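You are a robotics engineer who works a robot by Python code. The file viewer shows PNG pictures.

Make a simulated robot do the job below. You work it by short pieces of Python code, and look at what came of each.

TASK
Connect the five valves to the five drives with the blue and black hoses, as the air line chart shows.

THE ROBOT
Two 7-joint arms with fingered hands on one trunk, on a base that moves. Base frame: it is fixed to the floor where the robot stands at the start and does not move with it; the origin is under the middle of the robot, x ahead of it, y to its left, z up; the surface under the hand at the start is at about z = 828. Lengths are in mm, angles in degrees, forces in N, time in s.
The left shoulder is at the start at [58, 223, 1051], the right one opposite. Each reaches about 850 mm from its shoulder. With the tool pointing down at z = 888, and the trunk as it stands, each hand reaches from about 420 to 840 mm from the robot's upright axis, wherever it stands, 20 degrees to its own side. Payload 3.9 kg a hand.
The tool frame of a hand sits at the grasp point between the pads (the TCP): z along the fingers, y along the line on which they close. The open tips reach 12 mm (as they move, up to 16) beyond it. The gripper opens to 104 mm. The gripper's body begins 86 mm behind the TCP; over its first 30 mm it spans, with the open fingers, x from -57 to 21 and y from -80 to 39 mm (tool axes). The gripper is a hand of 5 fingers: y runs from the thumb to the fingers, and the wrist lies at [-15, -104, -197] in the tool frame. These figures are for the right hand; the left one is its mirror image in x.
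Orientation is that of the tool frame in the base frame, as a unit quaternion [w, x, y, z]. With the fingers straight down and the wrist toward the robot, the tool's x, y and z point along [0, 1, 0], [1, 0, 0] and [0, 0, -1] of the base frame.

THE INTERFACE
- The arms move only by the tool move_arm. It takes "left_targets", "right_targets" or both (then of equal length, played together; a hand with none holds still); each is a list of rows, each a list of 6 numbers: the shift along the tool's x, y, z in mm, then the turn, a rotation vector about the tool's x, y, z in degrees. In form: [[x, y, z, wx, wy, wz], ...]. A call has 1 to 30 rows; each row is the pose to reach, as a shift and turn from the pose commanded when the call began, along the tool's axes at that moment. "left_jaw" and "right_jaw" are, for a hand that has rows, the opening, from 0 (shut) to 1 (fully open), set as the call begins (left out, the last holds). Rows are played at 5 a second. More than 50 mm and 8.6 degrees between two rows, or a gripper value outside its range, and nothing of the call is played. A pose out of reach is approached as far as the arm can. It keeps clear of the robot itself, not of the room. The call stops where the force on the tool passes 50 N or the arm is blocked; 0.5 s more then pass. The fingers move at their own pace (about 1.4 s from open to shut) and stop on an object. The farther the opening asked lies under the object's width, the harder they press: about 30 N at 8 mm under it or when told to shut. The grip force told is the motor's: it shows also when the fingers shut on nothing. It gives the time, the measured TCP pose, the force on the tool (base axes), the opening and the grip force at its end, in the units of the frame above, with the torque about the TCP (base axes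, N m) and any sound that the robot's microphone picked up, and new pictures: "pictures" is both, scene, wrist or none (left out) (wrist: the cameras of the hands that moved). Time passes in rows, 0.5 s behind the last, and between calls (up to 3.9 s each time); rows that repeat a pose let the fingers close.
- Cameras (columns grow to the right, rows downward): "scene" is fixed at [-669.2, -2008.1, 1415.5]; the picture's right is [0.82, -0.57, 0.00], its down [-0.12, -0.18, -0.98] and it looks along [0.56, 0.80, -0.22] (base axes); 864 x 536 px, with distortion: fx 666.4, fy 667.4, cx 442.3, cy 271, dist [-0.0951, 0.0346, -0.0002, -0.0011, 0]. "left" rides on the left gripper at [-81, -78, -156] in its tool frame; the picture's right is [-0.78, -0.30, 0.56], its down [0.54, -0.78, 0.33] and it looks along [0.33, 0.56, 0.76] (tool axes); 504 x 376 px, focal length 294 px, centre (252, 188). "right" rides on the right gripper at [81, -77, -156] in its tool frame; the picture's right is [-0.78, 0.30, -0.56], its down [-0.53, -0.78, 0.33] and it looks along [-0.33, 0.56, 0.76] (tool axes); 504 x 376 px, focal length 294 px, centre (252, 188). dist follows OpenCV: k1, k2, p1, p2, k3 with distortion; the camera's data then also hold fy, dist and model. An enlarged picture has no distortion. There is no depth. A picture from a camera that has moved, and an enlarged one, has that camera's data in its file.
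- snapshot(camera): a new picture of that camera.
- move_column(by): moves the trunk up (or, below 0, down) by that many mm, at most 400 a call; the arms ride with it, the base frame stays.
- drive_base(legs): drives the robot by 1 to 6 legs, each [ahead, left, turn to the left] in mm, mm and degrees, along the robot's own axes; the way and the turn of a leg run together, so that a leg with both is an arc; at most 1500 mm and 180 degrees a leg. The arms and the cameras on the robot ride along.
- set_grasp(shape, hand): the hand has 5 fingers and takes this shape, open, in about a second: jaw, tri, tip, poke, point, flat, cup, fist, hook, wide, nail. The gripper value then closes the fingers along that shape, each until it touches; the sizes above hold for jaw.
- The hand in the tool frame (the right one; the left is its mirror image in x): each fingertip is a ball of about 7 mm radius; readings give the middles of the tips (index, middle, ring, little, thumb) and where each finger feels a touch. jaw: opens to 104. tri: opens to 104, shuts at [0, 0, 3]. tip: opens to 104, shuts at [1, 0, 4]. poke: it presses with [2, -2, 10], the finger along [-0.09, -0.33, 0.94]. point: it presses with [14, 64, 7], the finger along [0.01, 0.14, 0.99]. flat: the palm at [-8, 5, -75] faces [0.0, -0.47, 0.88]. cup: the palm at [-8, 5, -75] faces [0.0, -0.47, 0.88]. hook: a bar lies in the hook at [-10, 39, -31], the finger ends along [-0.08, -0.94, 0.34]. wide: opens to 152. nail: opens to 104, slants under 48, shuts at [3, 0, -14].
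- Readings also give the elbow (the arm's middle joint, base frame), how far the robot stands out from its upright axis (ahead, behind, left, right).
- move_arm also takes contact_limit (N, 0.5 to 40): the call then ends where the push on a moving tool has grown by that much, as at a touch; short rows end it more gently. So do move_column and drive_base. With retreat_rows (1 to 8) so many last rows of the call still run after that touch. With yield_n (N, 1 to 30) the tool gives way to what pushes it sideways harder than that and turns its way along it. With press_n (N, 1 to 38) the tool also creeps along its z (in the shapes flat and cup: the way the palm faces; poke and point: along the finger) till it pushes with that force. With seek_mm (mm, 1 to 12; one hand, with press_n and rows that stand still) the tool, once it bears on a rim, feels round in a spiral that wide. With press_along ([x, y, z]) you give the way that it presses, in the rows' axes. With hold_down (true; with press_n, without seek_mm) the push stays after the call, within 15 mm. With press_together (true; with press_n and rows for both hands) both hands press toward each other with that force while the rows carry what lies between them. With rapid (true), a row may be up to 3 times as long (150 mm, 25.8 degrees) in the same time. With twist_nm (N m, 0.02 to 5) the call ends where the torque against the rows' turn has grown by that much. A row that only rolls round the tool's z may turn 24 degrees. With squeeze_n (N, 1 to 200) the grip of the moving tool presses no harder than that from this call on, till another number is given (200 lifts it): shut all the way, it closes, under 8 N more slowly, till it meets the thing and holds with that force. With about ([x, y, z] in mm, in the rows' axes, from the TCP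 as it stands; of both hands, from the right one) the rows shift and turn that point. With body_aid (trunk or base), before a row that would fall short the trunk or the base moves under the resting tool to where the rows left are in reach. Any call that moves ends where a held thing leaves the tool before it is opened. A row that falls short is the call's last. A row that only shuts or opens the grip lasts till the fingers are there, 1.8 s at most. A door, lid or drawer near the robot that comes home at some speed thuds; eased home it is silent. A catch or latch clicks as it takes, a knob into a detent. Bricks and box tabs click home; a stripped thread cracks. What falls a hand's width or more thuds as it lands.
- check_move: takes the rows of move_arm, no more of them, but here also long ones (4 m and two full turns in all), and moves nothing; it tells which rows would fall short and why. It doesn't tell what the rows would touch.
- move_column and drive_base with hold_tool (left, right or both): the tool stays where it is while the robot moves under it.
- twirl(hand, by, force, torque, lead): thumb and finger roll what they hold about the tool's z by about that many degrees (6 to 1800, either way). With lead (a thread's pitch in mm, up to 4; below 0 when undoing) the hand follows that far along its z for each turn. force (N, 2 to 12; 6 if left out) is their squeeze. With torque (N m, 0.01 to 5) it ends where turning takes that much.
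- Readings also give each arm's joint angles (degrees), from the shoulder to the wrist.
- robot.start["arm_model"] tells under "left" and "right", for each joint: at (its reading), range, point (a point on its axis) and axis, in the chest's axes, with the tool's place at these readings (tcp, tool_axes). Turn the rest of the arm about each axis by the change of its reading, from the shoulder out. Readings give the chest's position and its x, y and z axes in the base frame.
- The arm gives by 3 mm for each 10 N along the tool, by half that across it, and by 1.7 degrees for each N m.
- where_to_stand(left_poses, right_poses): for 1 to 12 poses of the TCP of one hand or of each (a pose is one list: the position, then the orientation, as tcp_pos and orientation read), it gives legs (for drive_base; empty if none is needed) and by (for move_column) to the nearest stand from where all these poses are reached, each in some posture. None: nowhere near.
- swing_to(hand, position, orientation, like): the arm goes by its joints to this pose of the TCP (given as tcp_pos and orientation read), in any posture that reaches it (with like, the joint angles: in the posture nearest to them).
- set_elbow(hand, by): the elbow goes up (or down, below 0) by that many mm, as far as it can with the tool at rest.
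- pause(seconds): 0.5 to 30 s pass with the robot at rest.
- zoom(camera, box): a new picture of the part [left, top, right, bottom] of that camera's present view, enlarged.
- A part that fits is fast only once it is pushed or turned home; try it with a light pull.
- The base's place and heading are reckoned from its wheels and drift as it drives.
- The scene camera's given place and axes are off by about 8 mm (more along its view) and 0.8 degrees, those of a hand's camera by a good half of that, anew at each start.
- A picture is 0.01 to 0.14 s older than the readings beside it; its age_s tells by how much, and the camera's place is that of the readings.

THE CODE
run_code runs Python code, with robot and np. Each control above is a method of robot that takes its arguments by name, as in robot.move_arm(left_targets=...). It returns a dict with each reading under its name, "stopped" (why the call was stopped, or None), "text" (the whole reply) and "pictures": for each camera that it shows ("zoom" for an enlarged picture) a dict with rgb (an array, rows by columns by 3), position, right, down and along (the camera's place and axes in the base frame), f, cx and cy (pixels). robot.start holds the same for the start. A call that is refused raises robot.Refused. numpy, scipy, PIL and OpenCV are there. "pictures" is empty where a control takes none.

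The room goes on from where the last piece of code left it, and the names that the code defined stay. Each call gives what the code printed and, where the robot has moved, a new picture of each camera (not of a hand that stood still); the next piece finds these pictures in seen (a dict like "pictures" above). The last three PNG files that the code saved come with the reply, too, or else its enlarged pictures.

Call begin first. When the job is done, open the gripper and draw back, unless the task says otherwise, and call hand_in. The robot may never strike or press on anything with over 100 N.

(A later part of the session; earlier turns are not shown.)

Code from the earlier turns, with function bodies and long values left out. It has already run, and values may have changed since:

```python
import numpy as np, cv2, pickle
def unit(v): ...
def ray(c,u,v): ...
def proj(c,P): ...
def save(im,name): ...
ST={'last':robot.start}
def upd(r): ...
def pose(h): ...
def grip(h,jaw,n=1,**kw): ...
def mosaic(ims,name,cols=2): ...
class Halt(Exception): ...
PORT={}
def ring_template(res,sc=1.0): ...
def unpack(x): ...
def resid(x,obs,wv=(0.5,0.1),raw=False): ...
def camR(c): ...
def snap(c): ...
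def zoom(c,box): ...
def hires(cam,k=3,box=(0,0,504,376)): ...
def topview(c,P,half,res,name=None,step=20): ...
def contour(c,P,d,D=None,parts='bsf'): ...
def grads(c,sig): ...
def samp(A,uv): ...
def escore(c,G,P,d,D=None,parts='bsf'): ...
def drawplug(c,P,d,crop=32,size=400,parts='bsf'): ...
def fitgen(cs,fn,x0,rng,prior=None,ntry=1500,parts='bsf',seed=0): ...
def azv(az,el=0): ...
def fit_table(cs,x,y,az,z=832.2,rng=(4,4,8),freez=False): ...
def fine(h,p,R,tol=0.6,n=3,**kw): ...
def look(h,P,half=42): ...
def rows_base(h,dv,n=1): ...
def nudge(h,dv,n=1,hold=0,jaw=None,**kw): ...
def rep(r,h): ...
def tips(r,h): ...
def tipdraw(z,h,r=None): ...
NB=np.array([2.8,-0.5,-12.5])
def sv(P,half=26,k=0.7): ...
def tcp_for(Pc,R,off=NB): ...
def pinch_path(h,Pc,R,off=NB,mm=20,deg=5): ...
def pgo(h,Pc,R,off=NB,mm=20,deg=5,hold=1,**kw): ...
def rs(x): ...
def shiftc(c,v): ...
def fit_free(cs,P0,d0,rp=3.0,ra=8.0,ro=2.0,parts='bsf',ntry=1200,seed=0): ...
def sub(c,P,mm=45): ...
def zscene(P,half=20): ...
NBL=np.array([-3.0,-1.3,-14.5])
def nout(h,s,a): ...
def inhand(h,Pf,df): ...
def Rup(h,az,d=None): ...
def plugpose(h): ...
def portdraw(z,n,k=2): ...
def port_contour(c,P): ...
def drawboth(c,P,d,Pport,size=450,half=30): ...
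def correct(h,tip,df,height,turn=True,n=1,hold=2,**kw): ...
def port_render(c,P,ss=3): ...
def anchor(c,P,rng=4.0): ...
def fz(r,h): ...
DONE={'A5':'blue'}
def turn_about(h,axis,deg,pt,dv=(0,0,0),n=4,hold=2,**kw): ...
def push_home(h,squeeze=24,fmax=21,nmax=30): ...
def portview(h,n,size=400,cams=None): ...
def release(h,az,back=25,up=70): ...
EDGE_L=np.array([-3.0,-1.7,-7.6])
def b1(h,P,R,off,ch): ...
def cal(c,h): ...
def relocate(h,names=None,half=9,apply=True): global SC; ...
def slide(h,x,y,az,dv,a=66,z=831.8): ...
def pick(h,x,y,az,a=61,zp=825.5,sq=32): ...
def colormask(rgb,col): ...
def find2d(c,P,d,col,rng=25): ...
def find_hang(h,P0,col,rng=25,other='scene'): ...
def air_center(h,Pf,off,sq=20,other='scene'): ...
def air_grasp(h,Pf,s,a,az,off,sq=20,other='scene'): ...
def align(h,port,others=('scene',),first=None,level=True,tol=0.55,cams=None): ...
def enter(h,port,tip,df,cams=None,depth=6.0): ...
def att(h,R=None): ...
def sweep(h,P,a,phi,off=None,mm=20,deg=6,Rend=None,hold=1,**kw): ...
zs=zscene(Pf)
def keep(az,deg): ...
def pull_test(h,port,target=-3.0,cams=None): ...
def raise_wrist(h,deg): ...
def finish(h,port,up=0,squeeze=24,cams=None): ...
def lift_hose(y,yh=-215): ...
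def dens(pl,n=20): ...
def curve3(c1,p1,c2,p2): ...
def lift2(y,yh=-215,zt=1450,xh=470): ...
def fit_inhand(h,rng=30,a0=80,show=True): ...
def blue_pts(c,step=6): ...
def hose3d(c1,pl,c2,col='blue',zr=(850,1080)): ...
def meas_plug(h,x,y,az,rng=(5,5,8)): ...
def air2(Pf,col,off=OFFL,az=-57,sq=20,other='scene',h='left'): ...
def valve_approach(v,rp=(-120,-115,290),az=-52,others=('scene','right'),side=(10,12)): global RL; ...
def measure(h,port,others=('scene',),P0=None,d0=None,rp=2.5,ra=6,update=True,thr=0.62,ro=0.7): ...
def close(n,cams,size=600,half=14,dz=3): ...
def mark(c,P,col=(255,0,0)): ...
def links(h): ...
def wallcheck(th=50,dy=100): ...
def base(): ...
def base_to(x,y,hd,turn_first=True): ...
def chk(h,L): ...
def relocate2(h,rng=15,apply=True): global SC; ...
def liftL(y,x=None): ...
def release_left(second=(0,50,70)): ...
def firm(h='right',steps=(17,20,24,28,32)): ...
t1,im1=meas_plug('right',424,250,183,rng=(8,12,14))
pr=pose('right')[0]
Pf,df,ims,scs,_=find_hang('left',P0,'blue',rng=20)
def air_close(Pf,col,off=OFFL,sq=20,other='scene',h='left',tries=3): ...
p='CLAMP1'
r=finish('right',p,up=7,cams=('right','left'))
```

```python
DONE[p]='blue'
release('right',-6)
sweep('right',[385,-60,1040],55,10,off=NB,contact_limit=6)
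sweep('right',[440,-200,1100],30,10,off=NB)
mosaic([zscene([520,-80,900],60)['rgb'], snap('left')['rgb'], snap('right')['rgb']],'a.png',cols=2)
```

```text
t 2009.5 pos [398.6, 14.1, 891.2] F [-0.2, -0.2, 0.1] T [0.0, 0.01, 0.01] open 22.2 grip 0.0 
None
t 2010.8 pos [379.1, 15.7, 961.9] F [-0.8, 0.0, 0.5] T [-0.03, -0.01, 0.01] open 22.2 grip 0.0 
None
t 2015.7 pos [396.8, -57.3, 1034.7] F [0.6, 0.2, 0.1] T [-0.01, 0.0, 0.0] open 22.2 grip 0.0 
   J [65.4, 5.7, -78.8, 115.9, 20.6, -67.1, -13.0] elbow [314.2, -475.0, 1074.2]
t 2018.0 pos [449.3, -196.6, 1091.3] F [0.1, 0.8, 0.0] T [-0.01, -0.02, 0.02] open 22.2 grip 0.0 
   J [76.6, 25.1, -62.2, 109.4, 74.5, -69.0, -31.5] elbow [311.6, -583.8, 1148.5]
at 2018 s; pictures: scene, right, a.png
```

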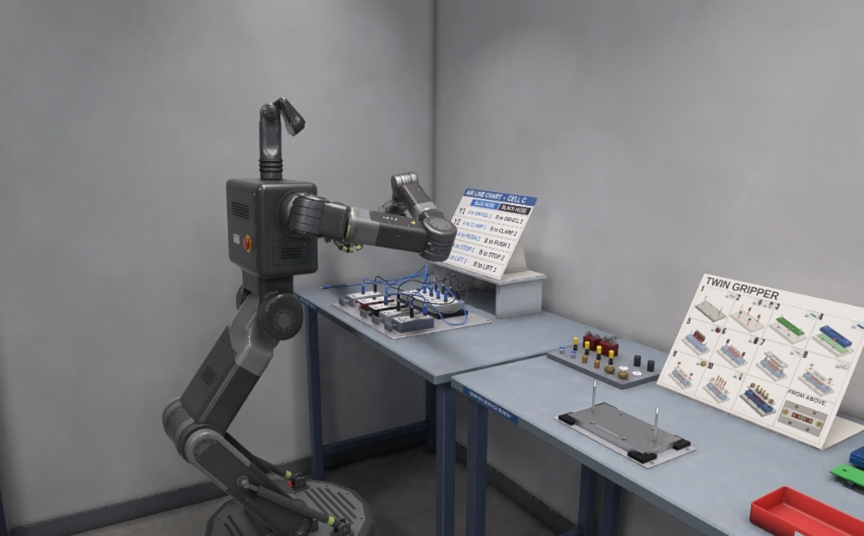

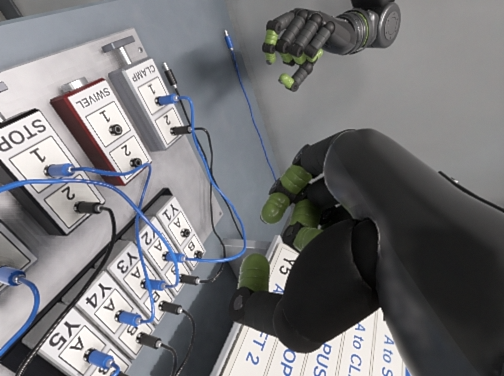

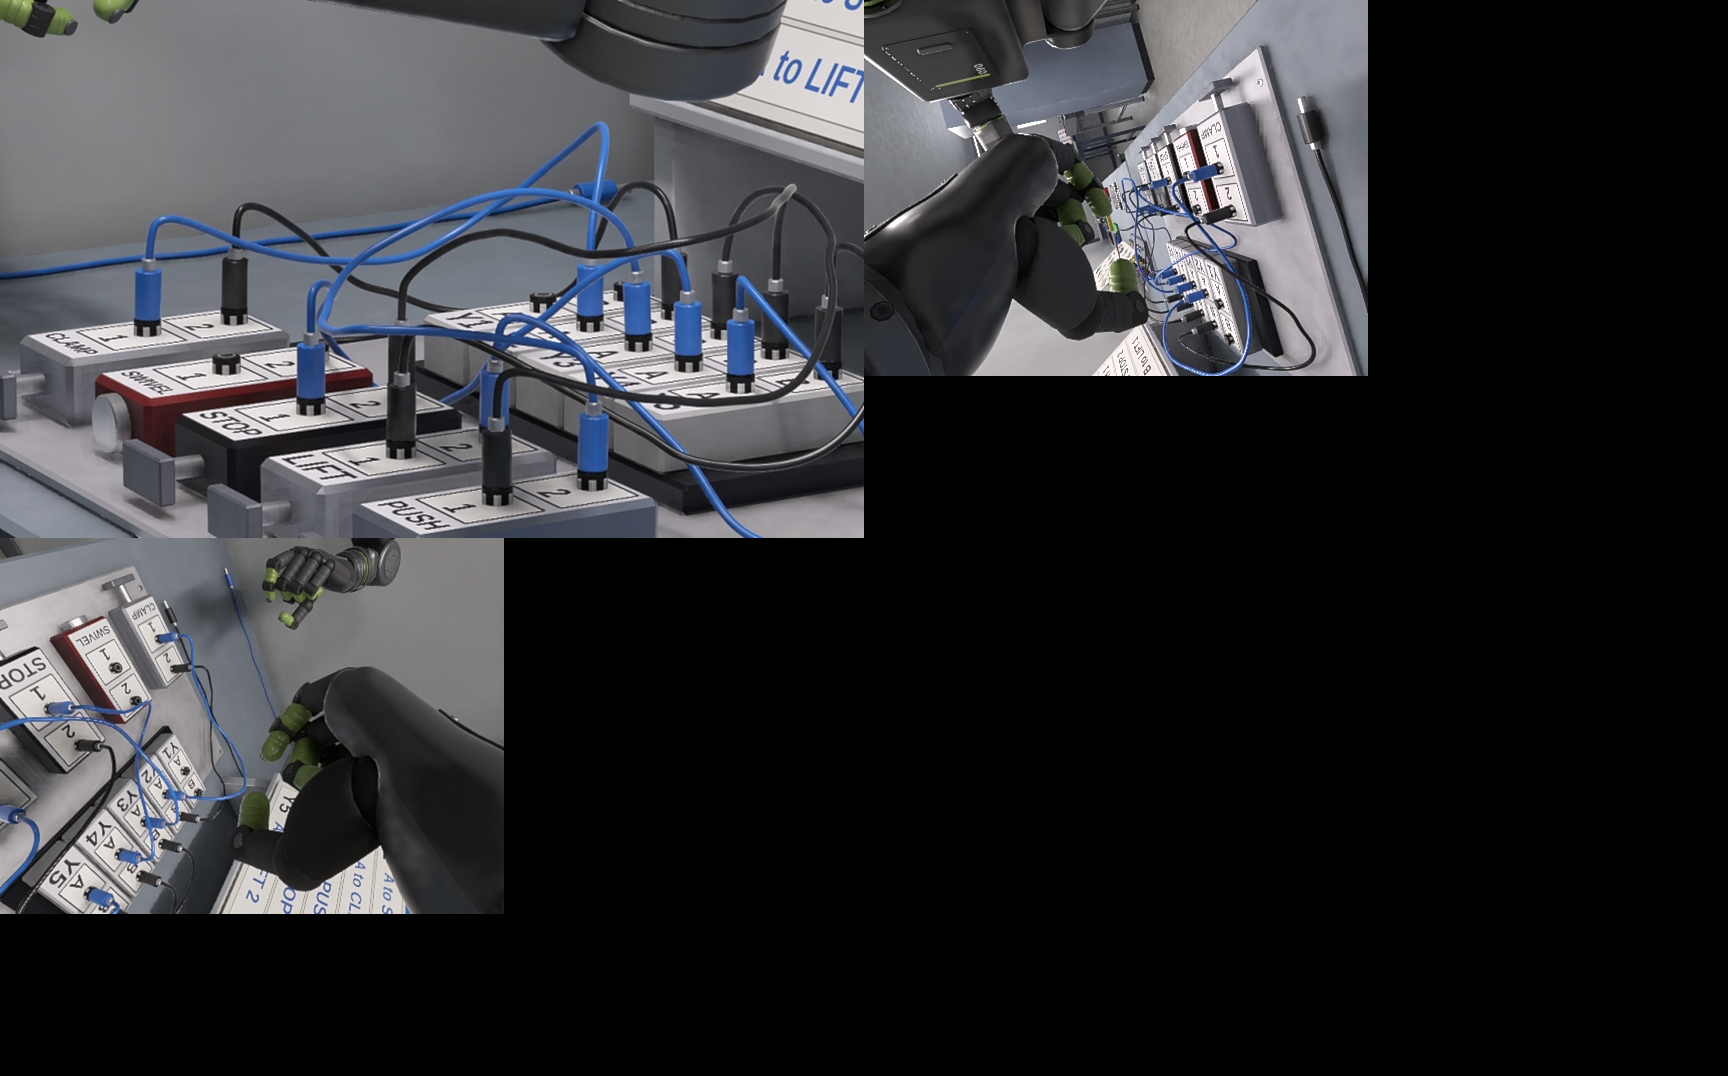

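```python
sweep('right',[450,-420,1120],10,0,off=NB)
sweep('left',[520,30,1080],5,35,off=NBL)
sweep('left',[455,-85,1120],-20,118,off=EDGE_L,jaw=0.3)
cl=snap('left'); HL=hires('left',3); print(type(HL), getattr(HL,'shape',None))
save(HL,'a.png')
zs=zscene([540,-50,910],42); save(zs['rgb'],'b.png')
```

```text
t 2021.4 pos [454.5, -420.7, 1106.5] F [0.0, 0.1, 0.4] T [-0.01, 0.0, 0.01] open 22.2 grip 0.0 
   J [75.0, 50.2, -51.1, 100.9, 103.3, -84.3, -44.1] elbow [233.3, -704.1, 1163.1]
t 2025.7 pos [523.8, 30.8, 1067.0] F [0.5, 0.6, 0.6] T [0.01, -0.01, 0.02] open 31.2 grip 0.1 
   J [88.9, 60.6, -77.9, 93.4, 100.1, -64.1, -25.0] elbow [198.6, 261.4, 1210.5]
t 2029.9 pos [453.8, -82.6, 1109.8] F [-1.0, 0.1, 0.1] T [-0.01, 0.01, 0.0] open 31.2 grip 0.0 
   J [94.7, 50.6, -77.8, 127.4, 60.1, -92.9, 107.7] elbow [244.3, 224.8, 1231.5]
<class 'dict'> None
Traceback (most recent call last):
  File "code260", line 5, in <module>
    save(HL,'a.png')
    ~~~~^^^^^^^^^^^^
AttributeError: 'dict' object has no attribute '__array_interface__'
at 2030 s; pictures: scene, right, left, 3626_zoom.png, 3627_zoom.png, 3628_zoom.png
```

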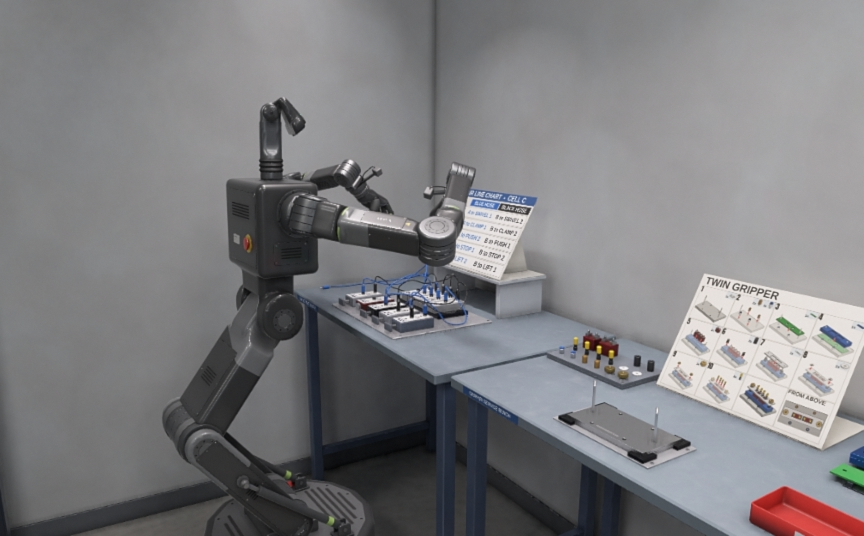

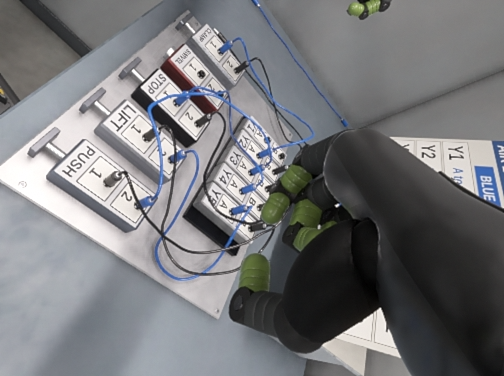

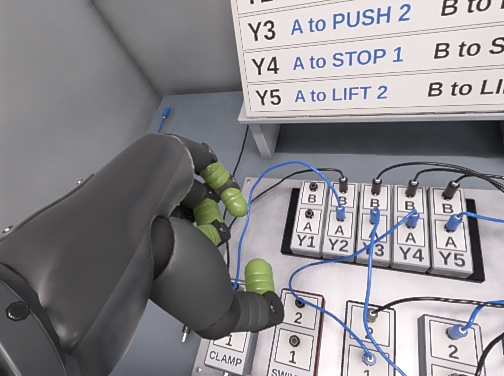

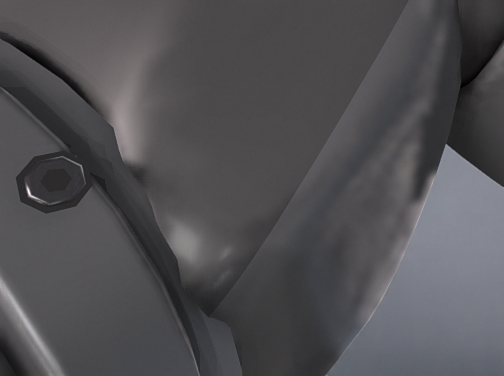

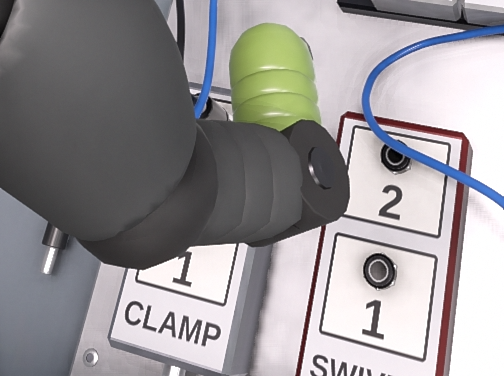

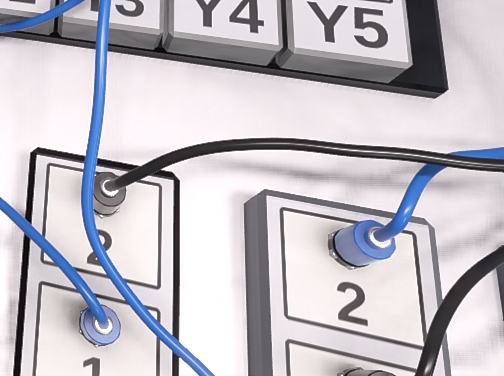

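```python
HR=hires('right',3); zs=zscene([540,-90,900],48); save(zs['rgb'],'b.png')
def blue(im):
    f=im.astype(float); return cv2.GaussianBlur(((f[...,2]-f[...,0]>45)&(f[...,2]-f[...,1]>20)).astype(np.float32),(0,0),2.5)
MB={k:blue(c_['rgb']) for k,c_ in (('r',HR),('s',zs))}
def samp(M,c_,P):
    u=proj(c_,P); x,y=int(round(u[0])),int(round(u[1]))
    return M[y,x] if 0<=x<M.shape[1] and 0<=y<M.shape[0] else 0
def trace(pl):
    for u in pl:
        d=ray(cl,*u)[-1]; best=[]
        for z in np.arange(822,1000,1.0):
            P=cl['position']+d*(z-cl['position'][2])/d[2]; best.append((np.sqrt(samp(MB['r'],HR,P)*samp(MB['s'],zs,P)),P))
        s=np.array([b[0] for b in best]); idx=[i for i in range(1,len(s)-1) if s[i]>=s[i-1] and s[i]>s[i+1] and s[i]>0.05]
        idx=sorted(idx,key=lambda i:-s[i])[:3]
        print(u,[(np.round(best[i][1]).tolist(),round(float(s[i]),2)) for i in idx])
trace([(336,192),(326,176),(310,165),(292,162),(272,167),(257,182),(250,200),(247,222),(241,245),(238,270)])
print()
trace([(395,222),(375,238),(350,254),(325,261),(305,268),(291,280),(293,292),(310,302),(335,316),(355,335)])
print({k:np.round(PORT[k],1) for k in ('A1','B1','SWIVEL1','SWIVEL2')})
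save(HR['rgb'][:700,300:1100],'a.png')
```

```text
(336, 192) [([586.0, -124.0, 940.0], 0.92), ([592.0, -124.0, 930.0], 0.08)]
(326, 176) [([599.0, -112.0, 959.0], 0.91), ([594.0, -113.0, 966.0], 0.43)]
(310, 165) [([613.0, -91.0, 963.0], 0.69)]
(292, 162) [([624.0, -65.0, 955.0], 0.86), ([631.0, -62.0, 945.0], 0.83)]
(272, 167) [([628.0, -31.0, 937.0], 0.83), ([657.0, -18.0, 895.0], 0.63), ([655.0, -19.0, 897.0], 0.63)]
(257, 182) [([617.0, -4.0, 913.0], 0.87), ([620.0, -1.0, 907.0], 0.2)]
(250, 200) [([594.0, 9.0, 896.0], 0.87), ([591.0, 7.0, 901.0], 0.53)]
(247, 222) [([561.0, 12.0, 884.0], 0.86), ([557.0, 8.0, 894.0], 0.09)]
(241, 245) [([522.0, 13.0, 887.0], 0.82)]
(238, 270) [([483.0, 7.0, 896.0], 0.87), ([482.0, 5.0, 902.0], 0.45)]

(395, 222) [([541.0, -190.0, 955.0], 1.0), ([562.0, -196.0, 907.0], 1.0), ([556.0, -194.0, 921.0], 0.93)]
(375, 238) [([520.0, -168.0, 956.0], 0.8), ([521.0, -168.0, 954.0], 0.79), ([540.0, -172.0, 902.0], 0.73)]
(350, 254) [([525.0, -142.0, 876.0], 0.79), ([506.0, -142.0, 936.0], 0.77)]
(325, 261) [([521.0, -107.0, 845.0], 0.72)]
(305, 268) [([500.0, -83.0, 874.0], 0.51)]
(291, 280) [([486.0, -62.0, 856.0], 0.1)]
(293, 292) [([466.0, -70.0, 876.0], 0.79), ([467.0, -69.0, 871.0], 0.18), ([465.0, -71.0, 883.0], 0.17)]
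(310, 302) [([453.0, -96.0, 899.0], 0.83), ([456.0, -93.0, 875.0], 0.72), ([456.0, -94.0, 880.0], 0.63)]
(335, 316) [([439.0, -127.0, 912.0], 0.93), ([438.0, -127.0, 922.0], 0.21)]
(355, 335) [([423.0, -148.0, 911.0], 0.92), ([422.0, -148.0, 919.0], 0.69), ([422.0, -148.0, 927.0], 0.13)]
{'A1': array([584. , -80.1, 878.3]), 'B1': array([631.9, -83. , 878.3]), 'SWIVEL1': array([408.7, -73.7, 870.4]), 'SWIVEL2': array([455.7, -76.5, 870.5])}
at 2030 s; pictures: b.png, a.png
```

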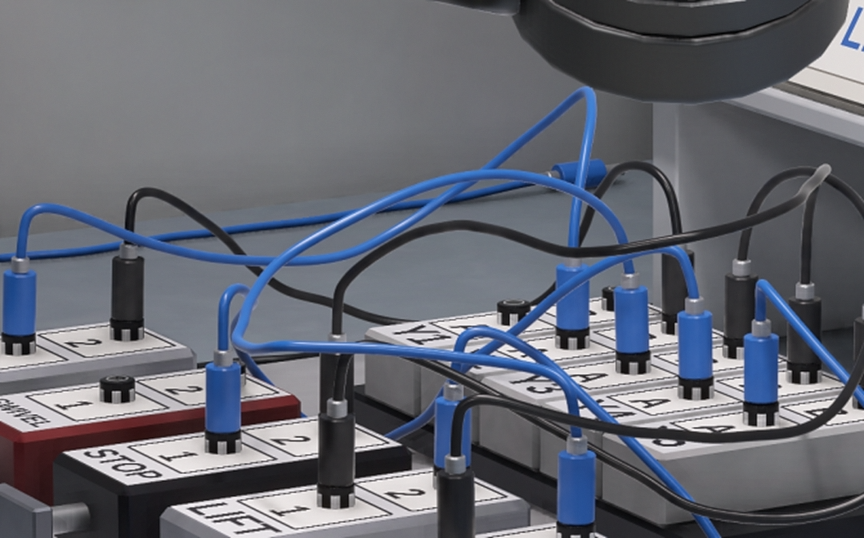

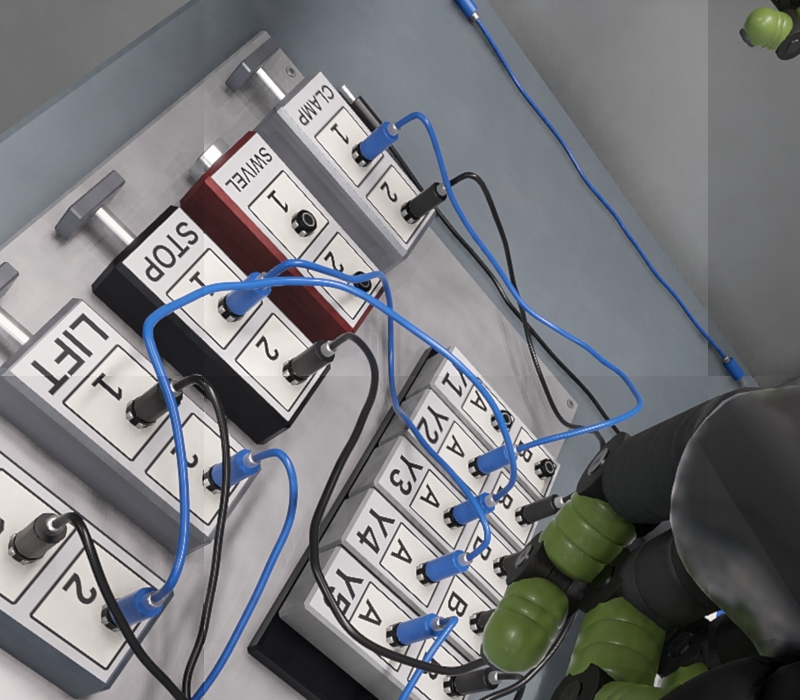

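```python
sweep('left',[410,-90,1130],-20,118,off=EDGE_L,jaw=0.3)
base_to(0,-177,50)
sweep('right',[420,130,1030],-15,10,off=NB)
sweep('right',[450,105,930],-29,-3,off=NB,contact_limit=5)
t1,im1=meas_plug('right',409,96,176,rng=(8,8,10))
print(np.round(links('right')))
mosaic([im1,snap('right')['rgb']],'a.png',cols=3)
```

```text
t 2031.1 pos [411.4, -90.6, 1122.5] F [0.6, 0.6, 0.3] T [0.05, 0.0, 0.03] open 31.2 grip 0.0 
   J [96.2, 51.0, -75.1, 134.8, 64.0, -97.9, 113.6] elbow [239.5, 224.4, 1238.6]
base [4.0, -177.7, 49.7] None L elbow [-202.4, 306.1, 1235.8] chest [-13.3, -189.7, 1213.9] []
t 2037.9 pos [417.0, 128.3, 1021.0] F [-0.4, -0.3, 0.2] T [-0.01, 0.0, -0.01] open 22.2 grip 0.1 
   J [68.5, 41.4, -57.5, 91.7, 90.3, -71.1, -2.7] elbow [491.5, -257.7, 1125.5]
t 2042.8 pos [446.4, 105.8, 915.7] F [-0.3, -1.0, -0.8] T [-0.01, 0.05, -0.03] open 22.2 grip 0.1 
   J [53.6, 45.1, -55.4, 83.9, 96.7, -59.2, -5.9] elbow [478.0, -298.6, 1074.9]
Traceback (most recent call last):
  File "code262", line 5, in <module>
    t1,im1=meas_plug('right',409,96,176,rng=(8,8,10))
           ~~~~~~~~~^^^^^^^^^^^^^^^^^^^^^^^^^^^^^^^^^
  File "code142", line 4, in meas_plug
    t,s=fitgen([z],fn,t0,rng,prior=lambda t:0.01*np.sum(((t-t0)/rng)**2),ntry=900); print('  plug',t,round(s,2)); return t,drawplug(z,*fn(t))
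        ~~~~~~^^^^^^^^^^^^^^^^^^^^^^^^^^^^^^^^^^^^^^^^^^^^^^^^^^^^^^^^^^^^^^^^^^^^
TypeError: samp() missing 1 required positional argument: 'P'
at 2043 s; pictures: scene, right, left, 3648_zoom.png
```

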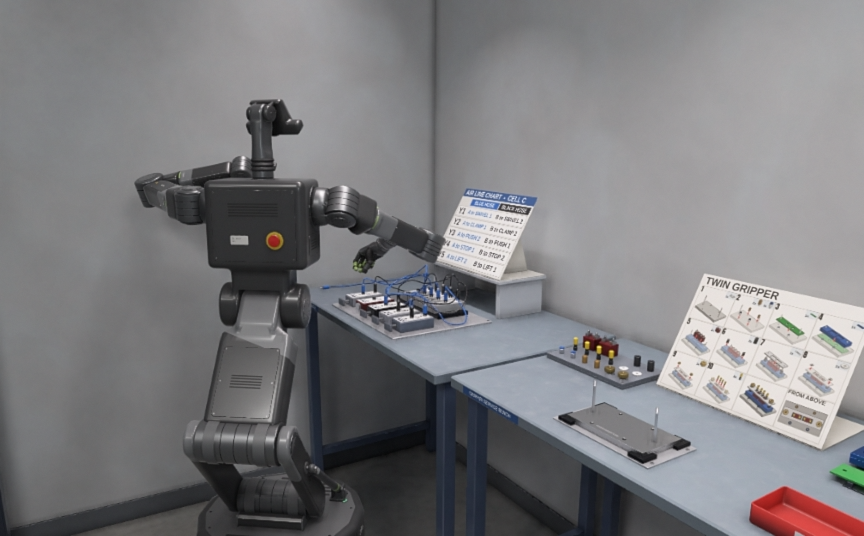

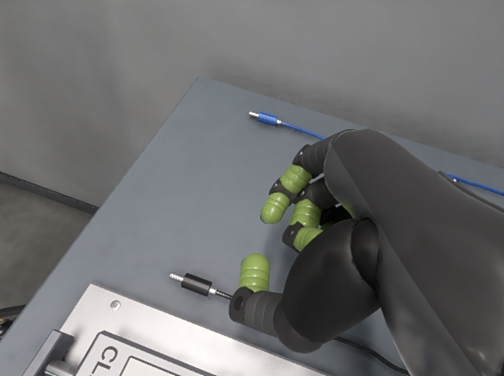

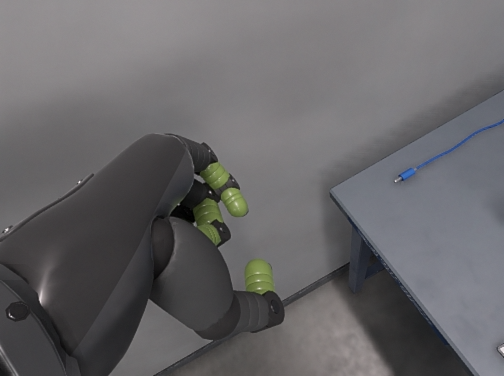

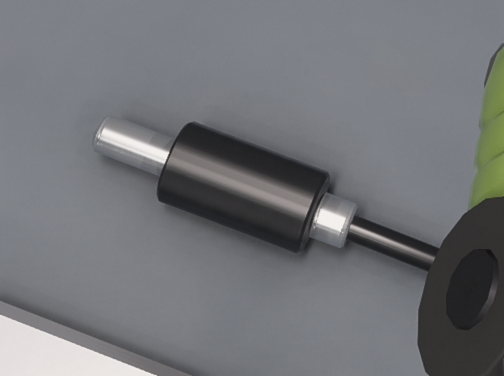

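```python
import types, dis, gc
def allnames(co):
    s=set(co.co_names)
    for k in co.co_consts:
        if isinstance(k,types.CodeType): s|=allnames(k)
    return s
for n,f in list(globals().items()):
    if isinstance(f,types.FunctionType) and f.__globals__ is globals():
        u=allnames(f.__code__)&{'samp','trace','blue','MB','HR','HL','cl','zs'}
        if u: print(n,u,f.__code__.co_filename)
import linecache
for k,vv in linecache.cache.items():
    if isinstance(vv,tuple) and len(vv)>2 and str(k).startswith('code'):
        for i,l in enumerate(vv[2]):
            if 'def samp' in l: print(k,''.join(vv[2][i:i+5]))
```

```text
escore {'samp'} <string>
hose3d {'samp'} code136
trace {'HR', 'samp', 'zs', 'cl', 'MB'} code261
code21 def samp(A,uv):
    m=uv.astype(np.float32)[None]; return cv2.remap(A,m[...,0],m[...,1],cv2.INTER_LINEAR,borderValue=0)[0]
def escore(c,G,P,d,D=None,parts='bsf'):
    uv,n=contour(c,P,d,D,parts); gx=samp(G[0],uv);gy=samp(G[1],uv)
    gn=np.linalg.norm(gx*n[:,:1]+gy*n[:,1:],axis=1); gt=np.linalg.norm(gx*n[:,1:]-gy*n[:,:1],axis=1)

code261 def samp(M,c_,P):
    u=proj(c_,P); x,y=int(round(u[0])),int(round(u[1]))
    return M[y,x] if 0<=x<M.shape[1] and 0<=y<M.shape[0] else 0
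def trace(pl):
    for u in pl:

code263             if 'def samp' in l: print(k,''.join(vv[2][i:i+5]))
at 2043 s; pictures: none, as the robot has not moved
```

```python
def samp(A,uv):
    m=uv.astype(np.float32)[None]; return cv2.remap(A,m[...,0],m[...,1],cv2.INTER_LINEAR,borderValue=0)[0]
del trace
t1,im1=meas_plug('right',409,96,176,rng=(8,8,10))
print(np.round(links('right')))
cr=snap('right')
for u in [(92,285),(150,306),(225,335),(285,356)]:
    dd=ray(cr,*u)[-1]; print(u, cr['position']+dd*(825-cr['position'][2])/dd[2])
mosaic([im1,cr['rgb']],'a.png',cols=3)
```

```text
plug [408.16  95.85 176.03] 0.43
[[ 178. -308. 1214.]
 [ 476. -299. 1076.]
 [ 548.   -5. 1083.]
 [ 446.  106.  916.]
 [ 448.   27. 1091.]]
(92, 285) [325.27  71.57 825.  ]
(150, 306) [377.45  69.14 825.  ]
(225, 335) [442.82  64.85 825.  ]
(285, 356) [492.63  63.03 825.  ]
at 2043 s; pictures: a.png
```

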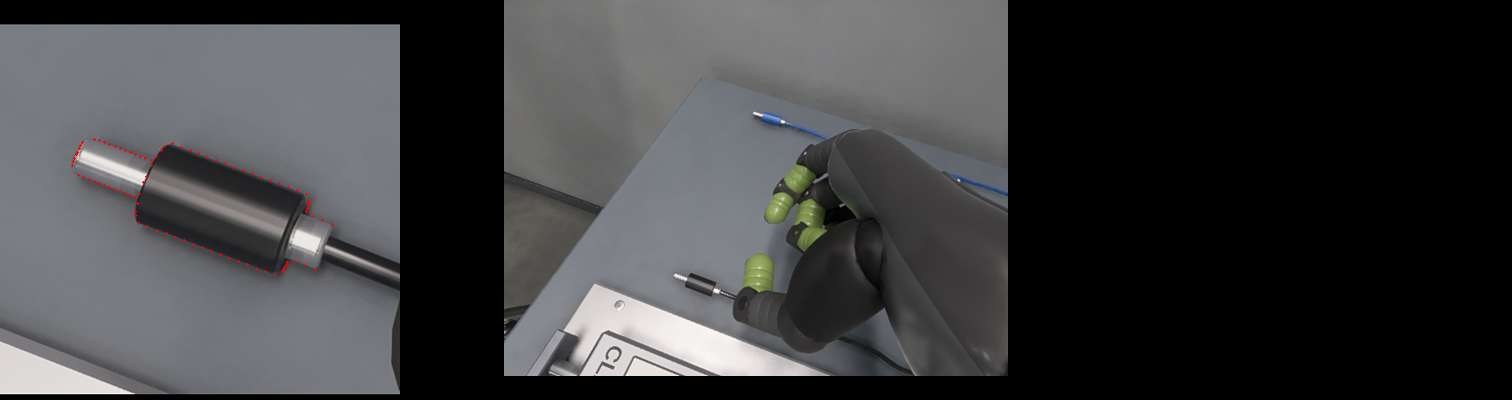

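```python
upd(robot.set_grasp(shape='tip',hand='right'))
r=upd(robot.set_elbow(hand='right',by=50)); print(r['right_elbow'])
slide('right',t1[0],t1[1]+2,t1[2],[0,41,0])
sweep('right',[452,138,915],-29,-12,off=NB)
t1,im1=meas_plug('right',411,136,162,rng=(8,12,14))
mosaic([im1,snap('right')['rgb']],'a.png',cols=3)
```

```text
[497.5, -299.2, 1126.0]
t 2046.7 pos [409.1, 98.4, 863.1] F [0.09, -0.1, -0.33] T [-0.01, -0.01, 0.0] open 23.5 grip 0.0 
   J [65.6, 49.9, -85.3, 92.6, 96.2, -37.2, 1.9] elbow [496.6, -307.0, 1115.4]
t 2048.9 pos [412.4, 97.5, 834.8] F [0.2, 0.1, 0.1] T [-0.01, 0.02, 0.0] open 24.6 grip 0.1 
t 2052.2 pos [412.3, 144.9, 835.8] F [0.1, -0.2, -0.4] T [0.01, 0.02, 0.01] open 24.6 grip 0.0 
t 2055.3 pos [449.2, 138.9, 903.0] F [-0.9, 0.6, 0.3] T [0.02, 0.04, 0.0] open 24.6 grip 0.0 
   J [67.7, 46.2, -80.1, 83.0, 102.4, -41.0, 3.2] elbow [496.4, -285.4, 1119.3]
  plug [417.38 135.71 157.19] 0.44
at 2055 s; pictures: scene, right, a.png
```

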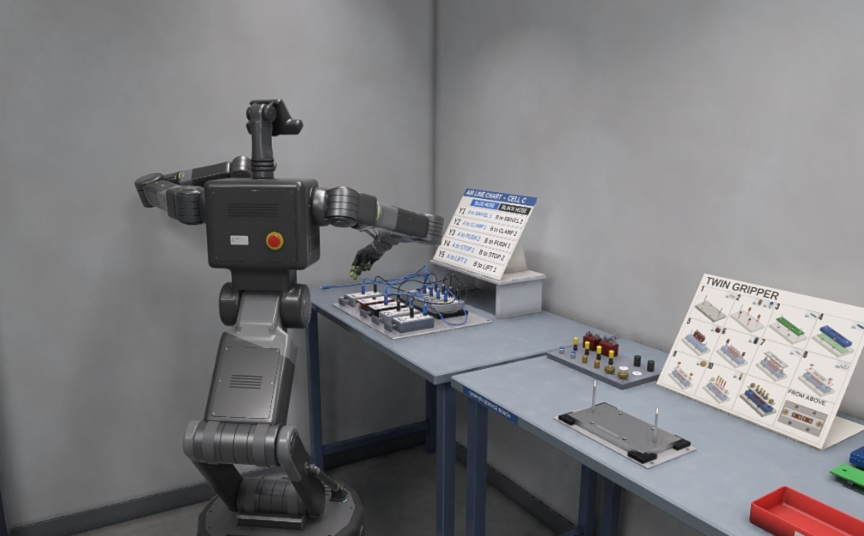

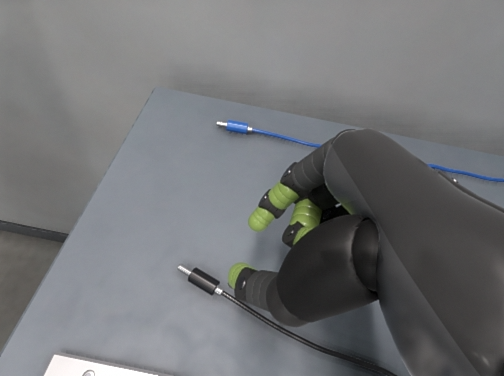

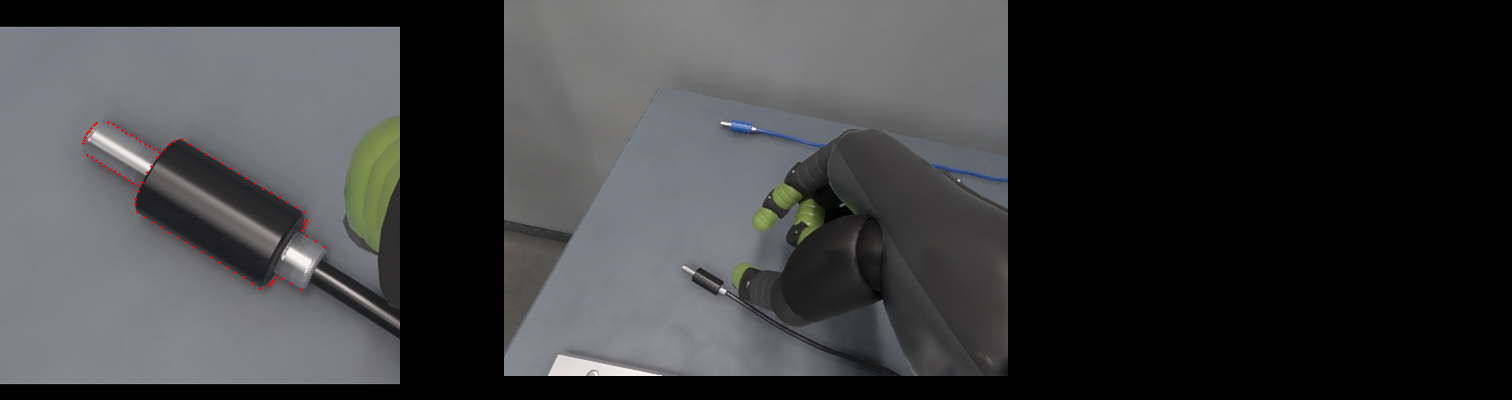

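```python
pick('right',t1[0],t1[1],t1[2],sq=14)
```

```text
t 2057.9 pos [454.2, 121.5, 861.9] F [0.2, -0.01, -0.19] T [0.01, 0.01, 0.05] open 27.3 grip 6.7 
   J [65.6, 49.9, -86.6, 88.7, 87.8, -29.2, 23.5] elbow [491.3, -304.5, 1119.4]
  plug [417.77 134.95 157.32] 0.43
t 2063.6 pos [416.2, 137.0, 814.9] F [-1.4, 0.3, 0.0] T [-0.05, 0.05, 0.03] open 23.7 grip 0.1 ["stopped in row 13 (right hand): the force on the tool changed by as much as was asked; the commanded pose now lies on the row's line, as far along as the tool got"]
   tips [2.1, 19.3, -13.9] [1.5, -20.2, -15.3] touch [None, None, None, None, [-2.1, -22.2, -7.6]]
  height over plan 1.7
t 2066.2 pos [416.1, 137.4, 812.9] F [0.16, 0.08, 2.95] T [0.01, -0.03, 0.01] open 8.1 grip 5.3 
   tips [3.8, 9.4, -13.4] [3.7, -13.5, -16.0] touch [[2.1, 6.9, -11.3], None, None, None, [1.5, -7.9, -14.3]]
t 2069.3 pos [414.7, 136.4, 826.9] F [-0.02, 0.17, -0.01] T [-0.01, 0.0, 0.01] open 6.4 grip 6.1 
   tips [4.0, 8.4, -14.4] [3.1, -13.0, -15.1] touch [[2.8, 4.2, -13.3], None, None, None, [3.4, -8.0, -14.1]]
at 2069 s; pictures: scene, right, a.png
```

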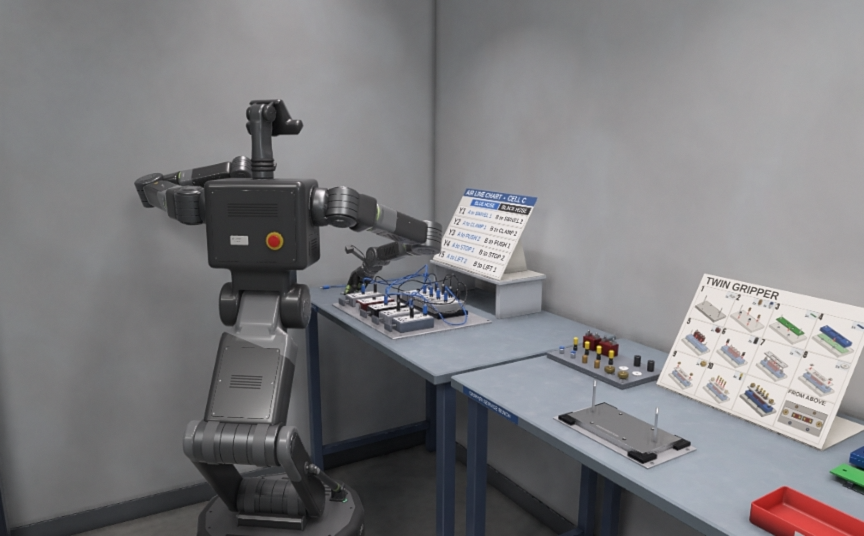

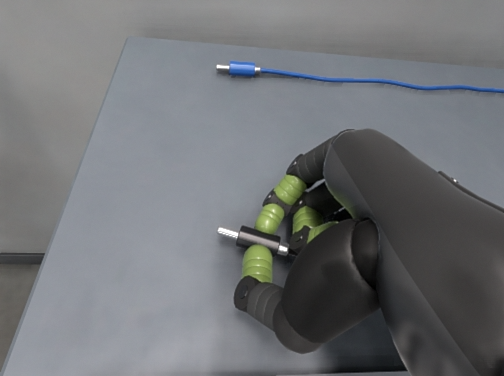

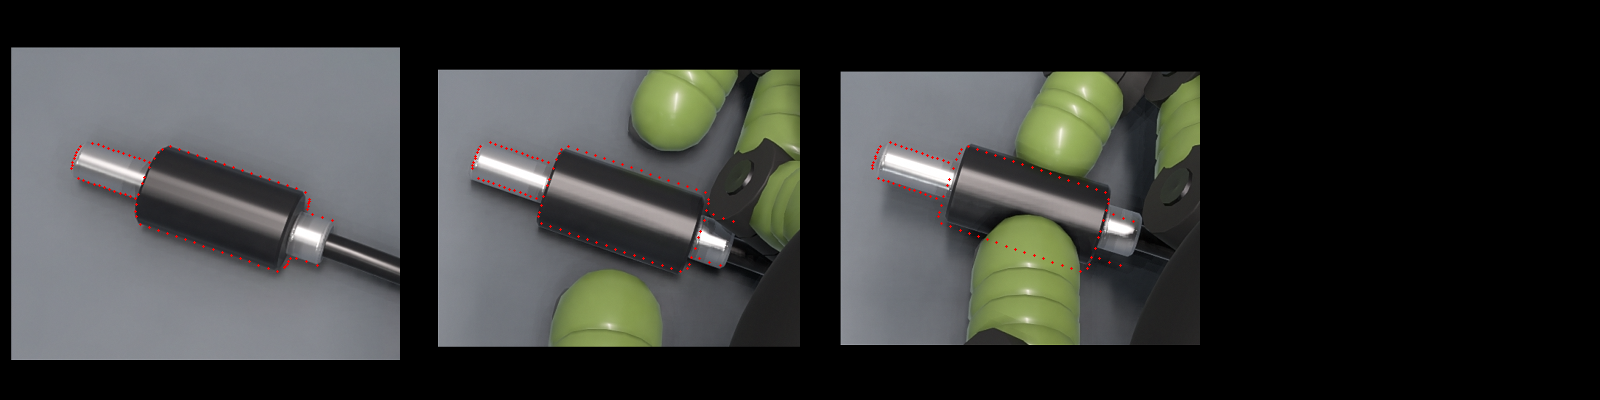

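```python
firm()
liftL(160)
if ST['last']['right_opening']<2.5: raise Halt('lost')
base_to(2,-237,0,turn_first=False)
sweep('left',[455,-85,1100],-20,118,off=EDGE_L)
pr=pose('right')[0]; print(pr)
Pf,df,ims,scs,_=find_hang('left',pr+[35,6,-376],'black',rng=12)
mosaic(list(ims)+[snap('left')['rgb']],'a.png',cols=3)
relocate2('left')
```

```text
17 6.3 7.7 | 20 6.4 9.2 | 24 6.0 10.9 | 28 5.4 12.4 | 32 5.3 13.0 |    tips [4.7, 9.0, -13.3] [3.1, -13.0, -15.1] touch [[5.4, 3.4, -11.1], None, None, None, [5.2, -8.5, -12.3]]
t 2073.9 pos [441.5, 161.0, 918.9] F [0.5, -0.5, 0.0] T [-0.01, 0.0, 0.02] open 5.3 grip 13.7 
   J [75.8, 38.2, -83.4, 78.8, 99.5, -51.9, -20.4] elbow [495.7, -232.9, 1145.6]
t 2076.8 pos [492.2, 162.9, 1025.2] F [-0.3, 0.4, -0.5] T [0.02, 0.03, -0.02] open 5.2 grip 13.2 
   J [81.8, 52.2, -84.3, 102.7, 73.2, -34.8, -45.6] elbow [507.4, -303.7, 1182.3]
t 2080.4 pos [505.3, 157.5, 1216.6] F [0.0, 0.5, -0.8] T [-0.01, 0.01, 0.0] open 5.2 grip 13.6 
   J [93.5, 53.0, -70.0, 94.8, 105.0, -50.0, -79.2] elbow [507.6, -308.3, 1229.9]
t 2082.7 pos [463.1, 166.9, 1263.2] F [0.0, -0.3, 0.8] T [0.04, -0.03, -0.03] open 0.0 grip 17.5 ['heard: thud', 'stopped in row 6 (right hand): the held thing left the tool; the commanded pose is now the measured one']
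Traceback (most recent call last):
  File "code267", line 2, in <module>
    liftL(160)
    ~~~~~^^^^^
  File "code191", line 27, in liftL
    sweep('right',tg,61,20+b[2],mm=17)
    ~~~~~^^^^^^^^^^^^^^^^^^^^^^^^^^^^^
Halt: stopped in row 6 (right hand): the held thing left the tool; the commanded pose is now the measured one
at 2083 s; pictures: scene, right
```

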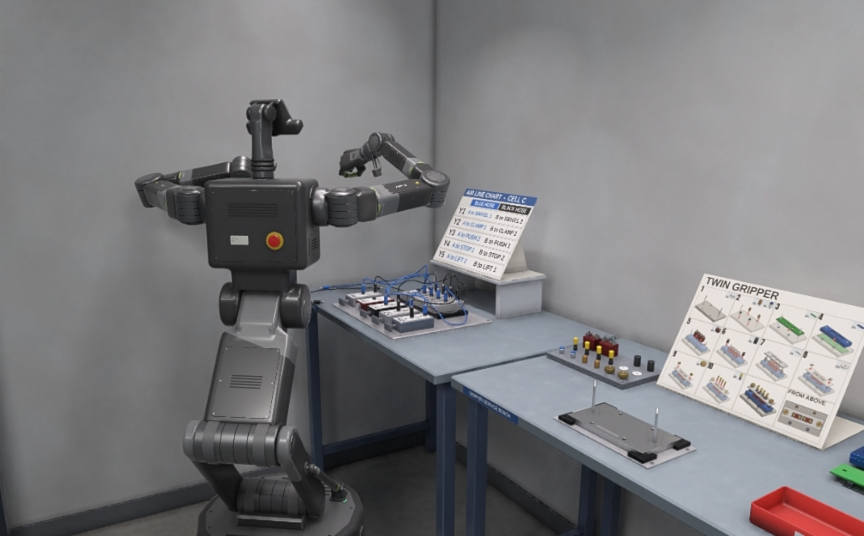

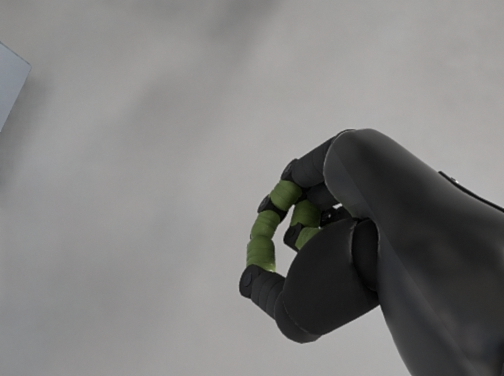

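```python
upd(robot.pause(seconds=1.5))
r=grip('right',0.23,n=2,squeeze_n=200)
sweep('right',[440,150,1080],-10,10,off=NB)
mosaic([zscene([430,150,830],70)['rgb'],snap('right')['rgb'],snap('left')['rgb']],'a.png',cols=2)
```

```text
t 2089.5 pos [440.4, 149.9, 1066.9] F [-0.2, 0.1, 0.6] T [0.0, 0.0, -0.01] open 23.5 grip 0.0 
   J [89.7, 41.6, -79.6, 85.4, 101.8, -63.8, -5.6] elbow [501.0, -246.7, 1210.8]
at 2090 s; pictures: scene, right, a.png
```

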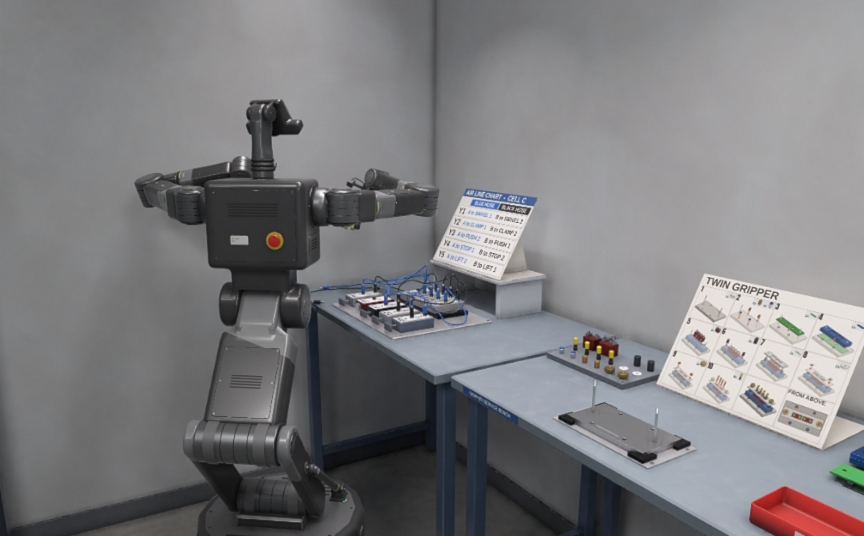

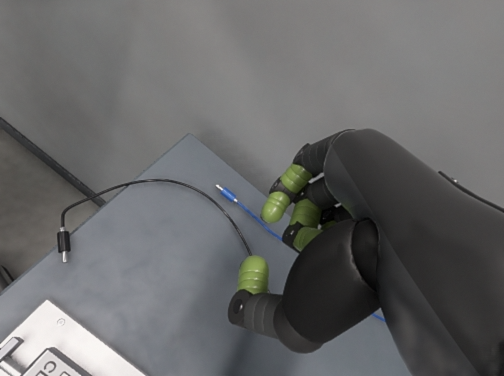

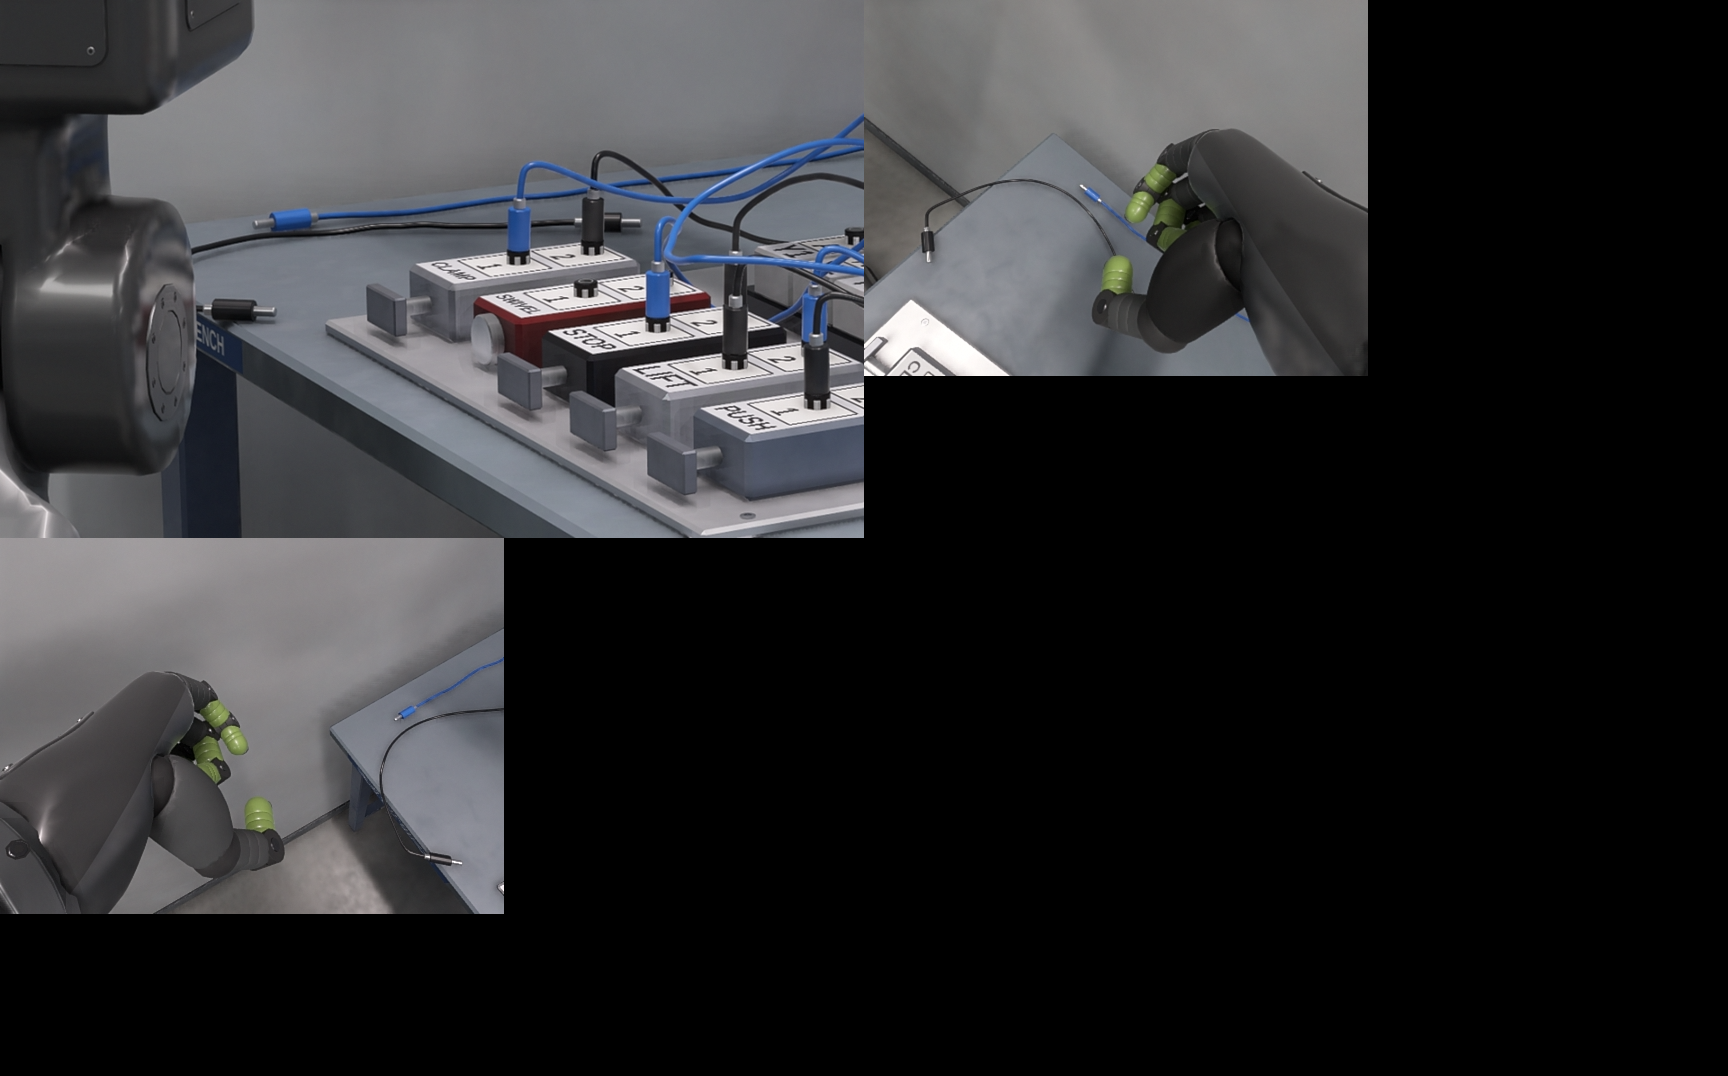

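```python
cr=snap('right')
def onz(c_,u,z=825.5):
    dd=ray(c_,*u)[-1]; return c_['position']+dd*(z-c_['position'][2])/dd[2]
for u in [(65,262),(64,241),(62,225),(65,209),(100,196),(150,180),(190,186),(225,212),(249,252)]: print(u,np.round(onz(cr,u,823)))
sweep('right',[590,190,980],5,-15,off=NB)
HR=hires('right',2); save(HR['rgb'],'a.png')
```

```text
(65, 262) [310. 111. 823.]
(64, 241) [292. 129. 823.]
(62, 225) [276. 143. 823.]
(65, 209) [264. 160. 823.]
(100, 196) [282. 199. 823.]
(150, 180) [315. 261. 823.]
(190, 186) [366. 292. 823.]
(225, 212) [433. 291. 823.]
(249, 252) [498. 260. 823.]
t 2092.2 pos [594.9, 189.9, 970.2] F [0.5, -0.3, 0.7] T [0.0, 0.04, -0.02] open 23.5 grip 0.0 
   J [88.4, 34.7, -93.4, 65.0, 80.9, -48.0, 7.0] elbow [492.3, -203.9, 1195.2]
at 2092 s; pictures: scene, right, a.png
```

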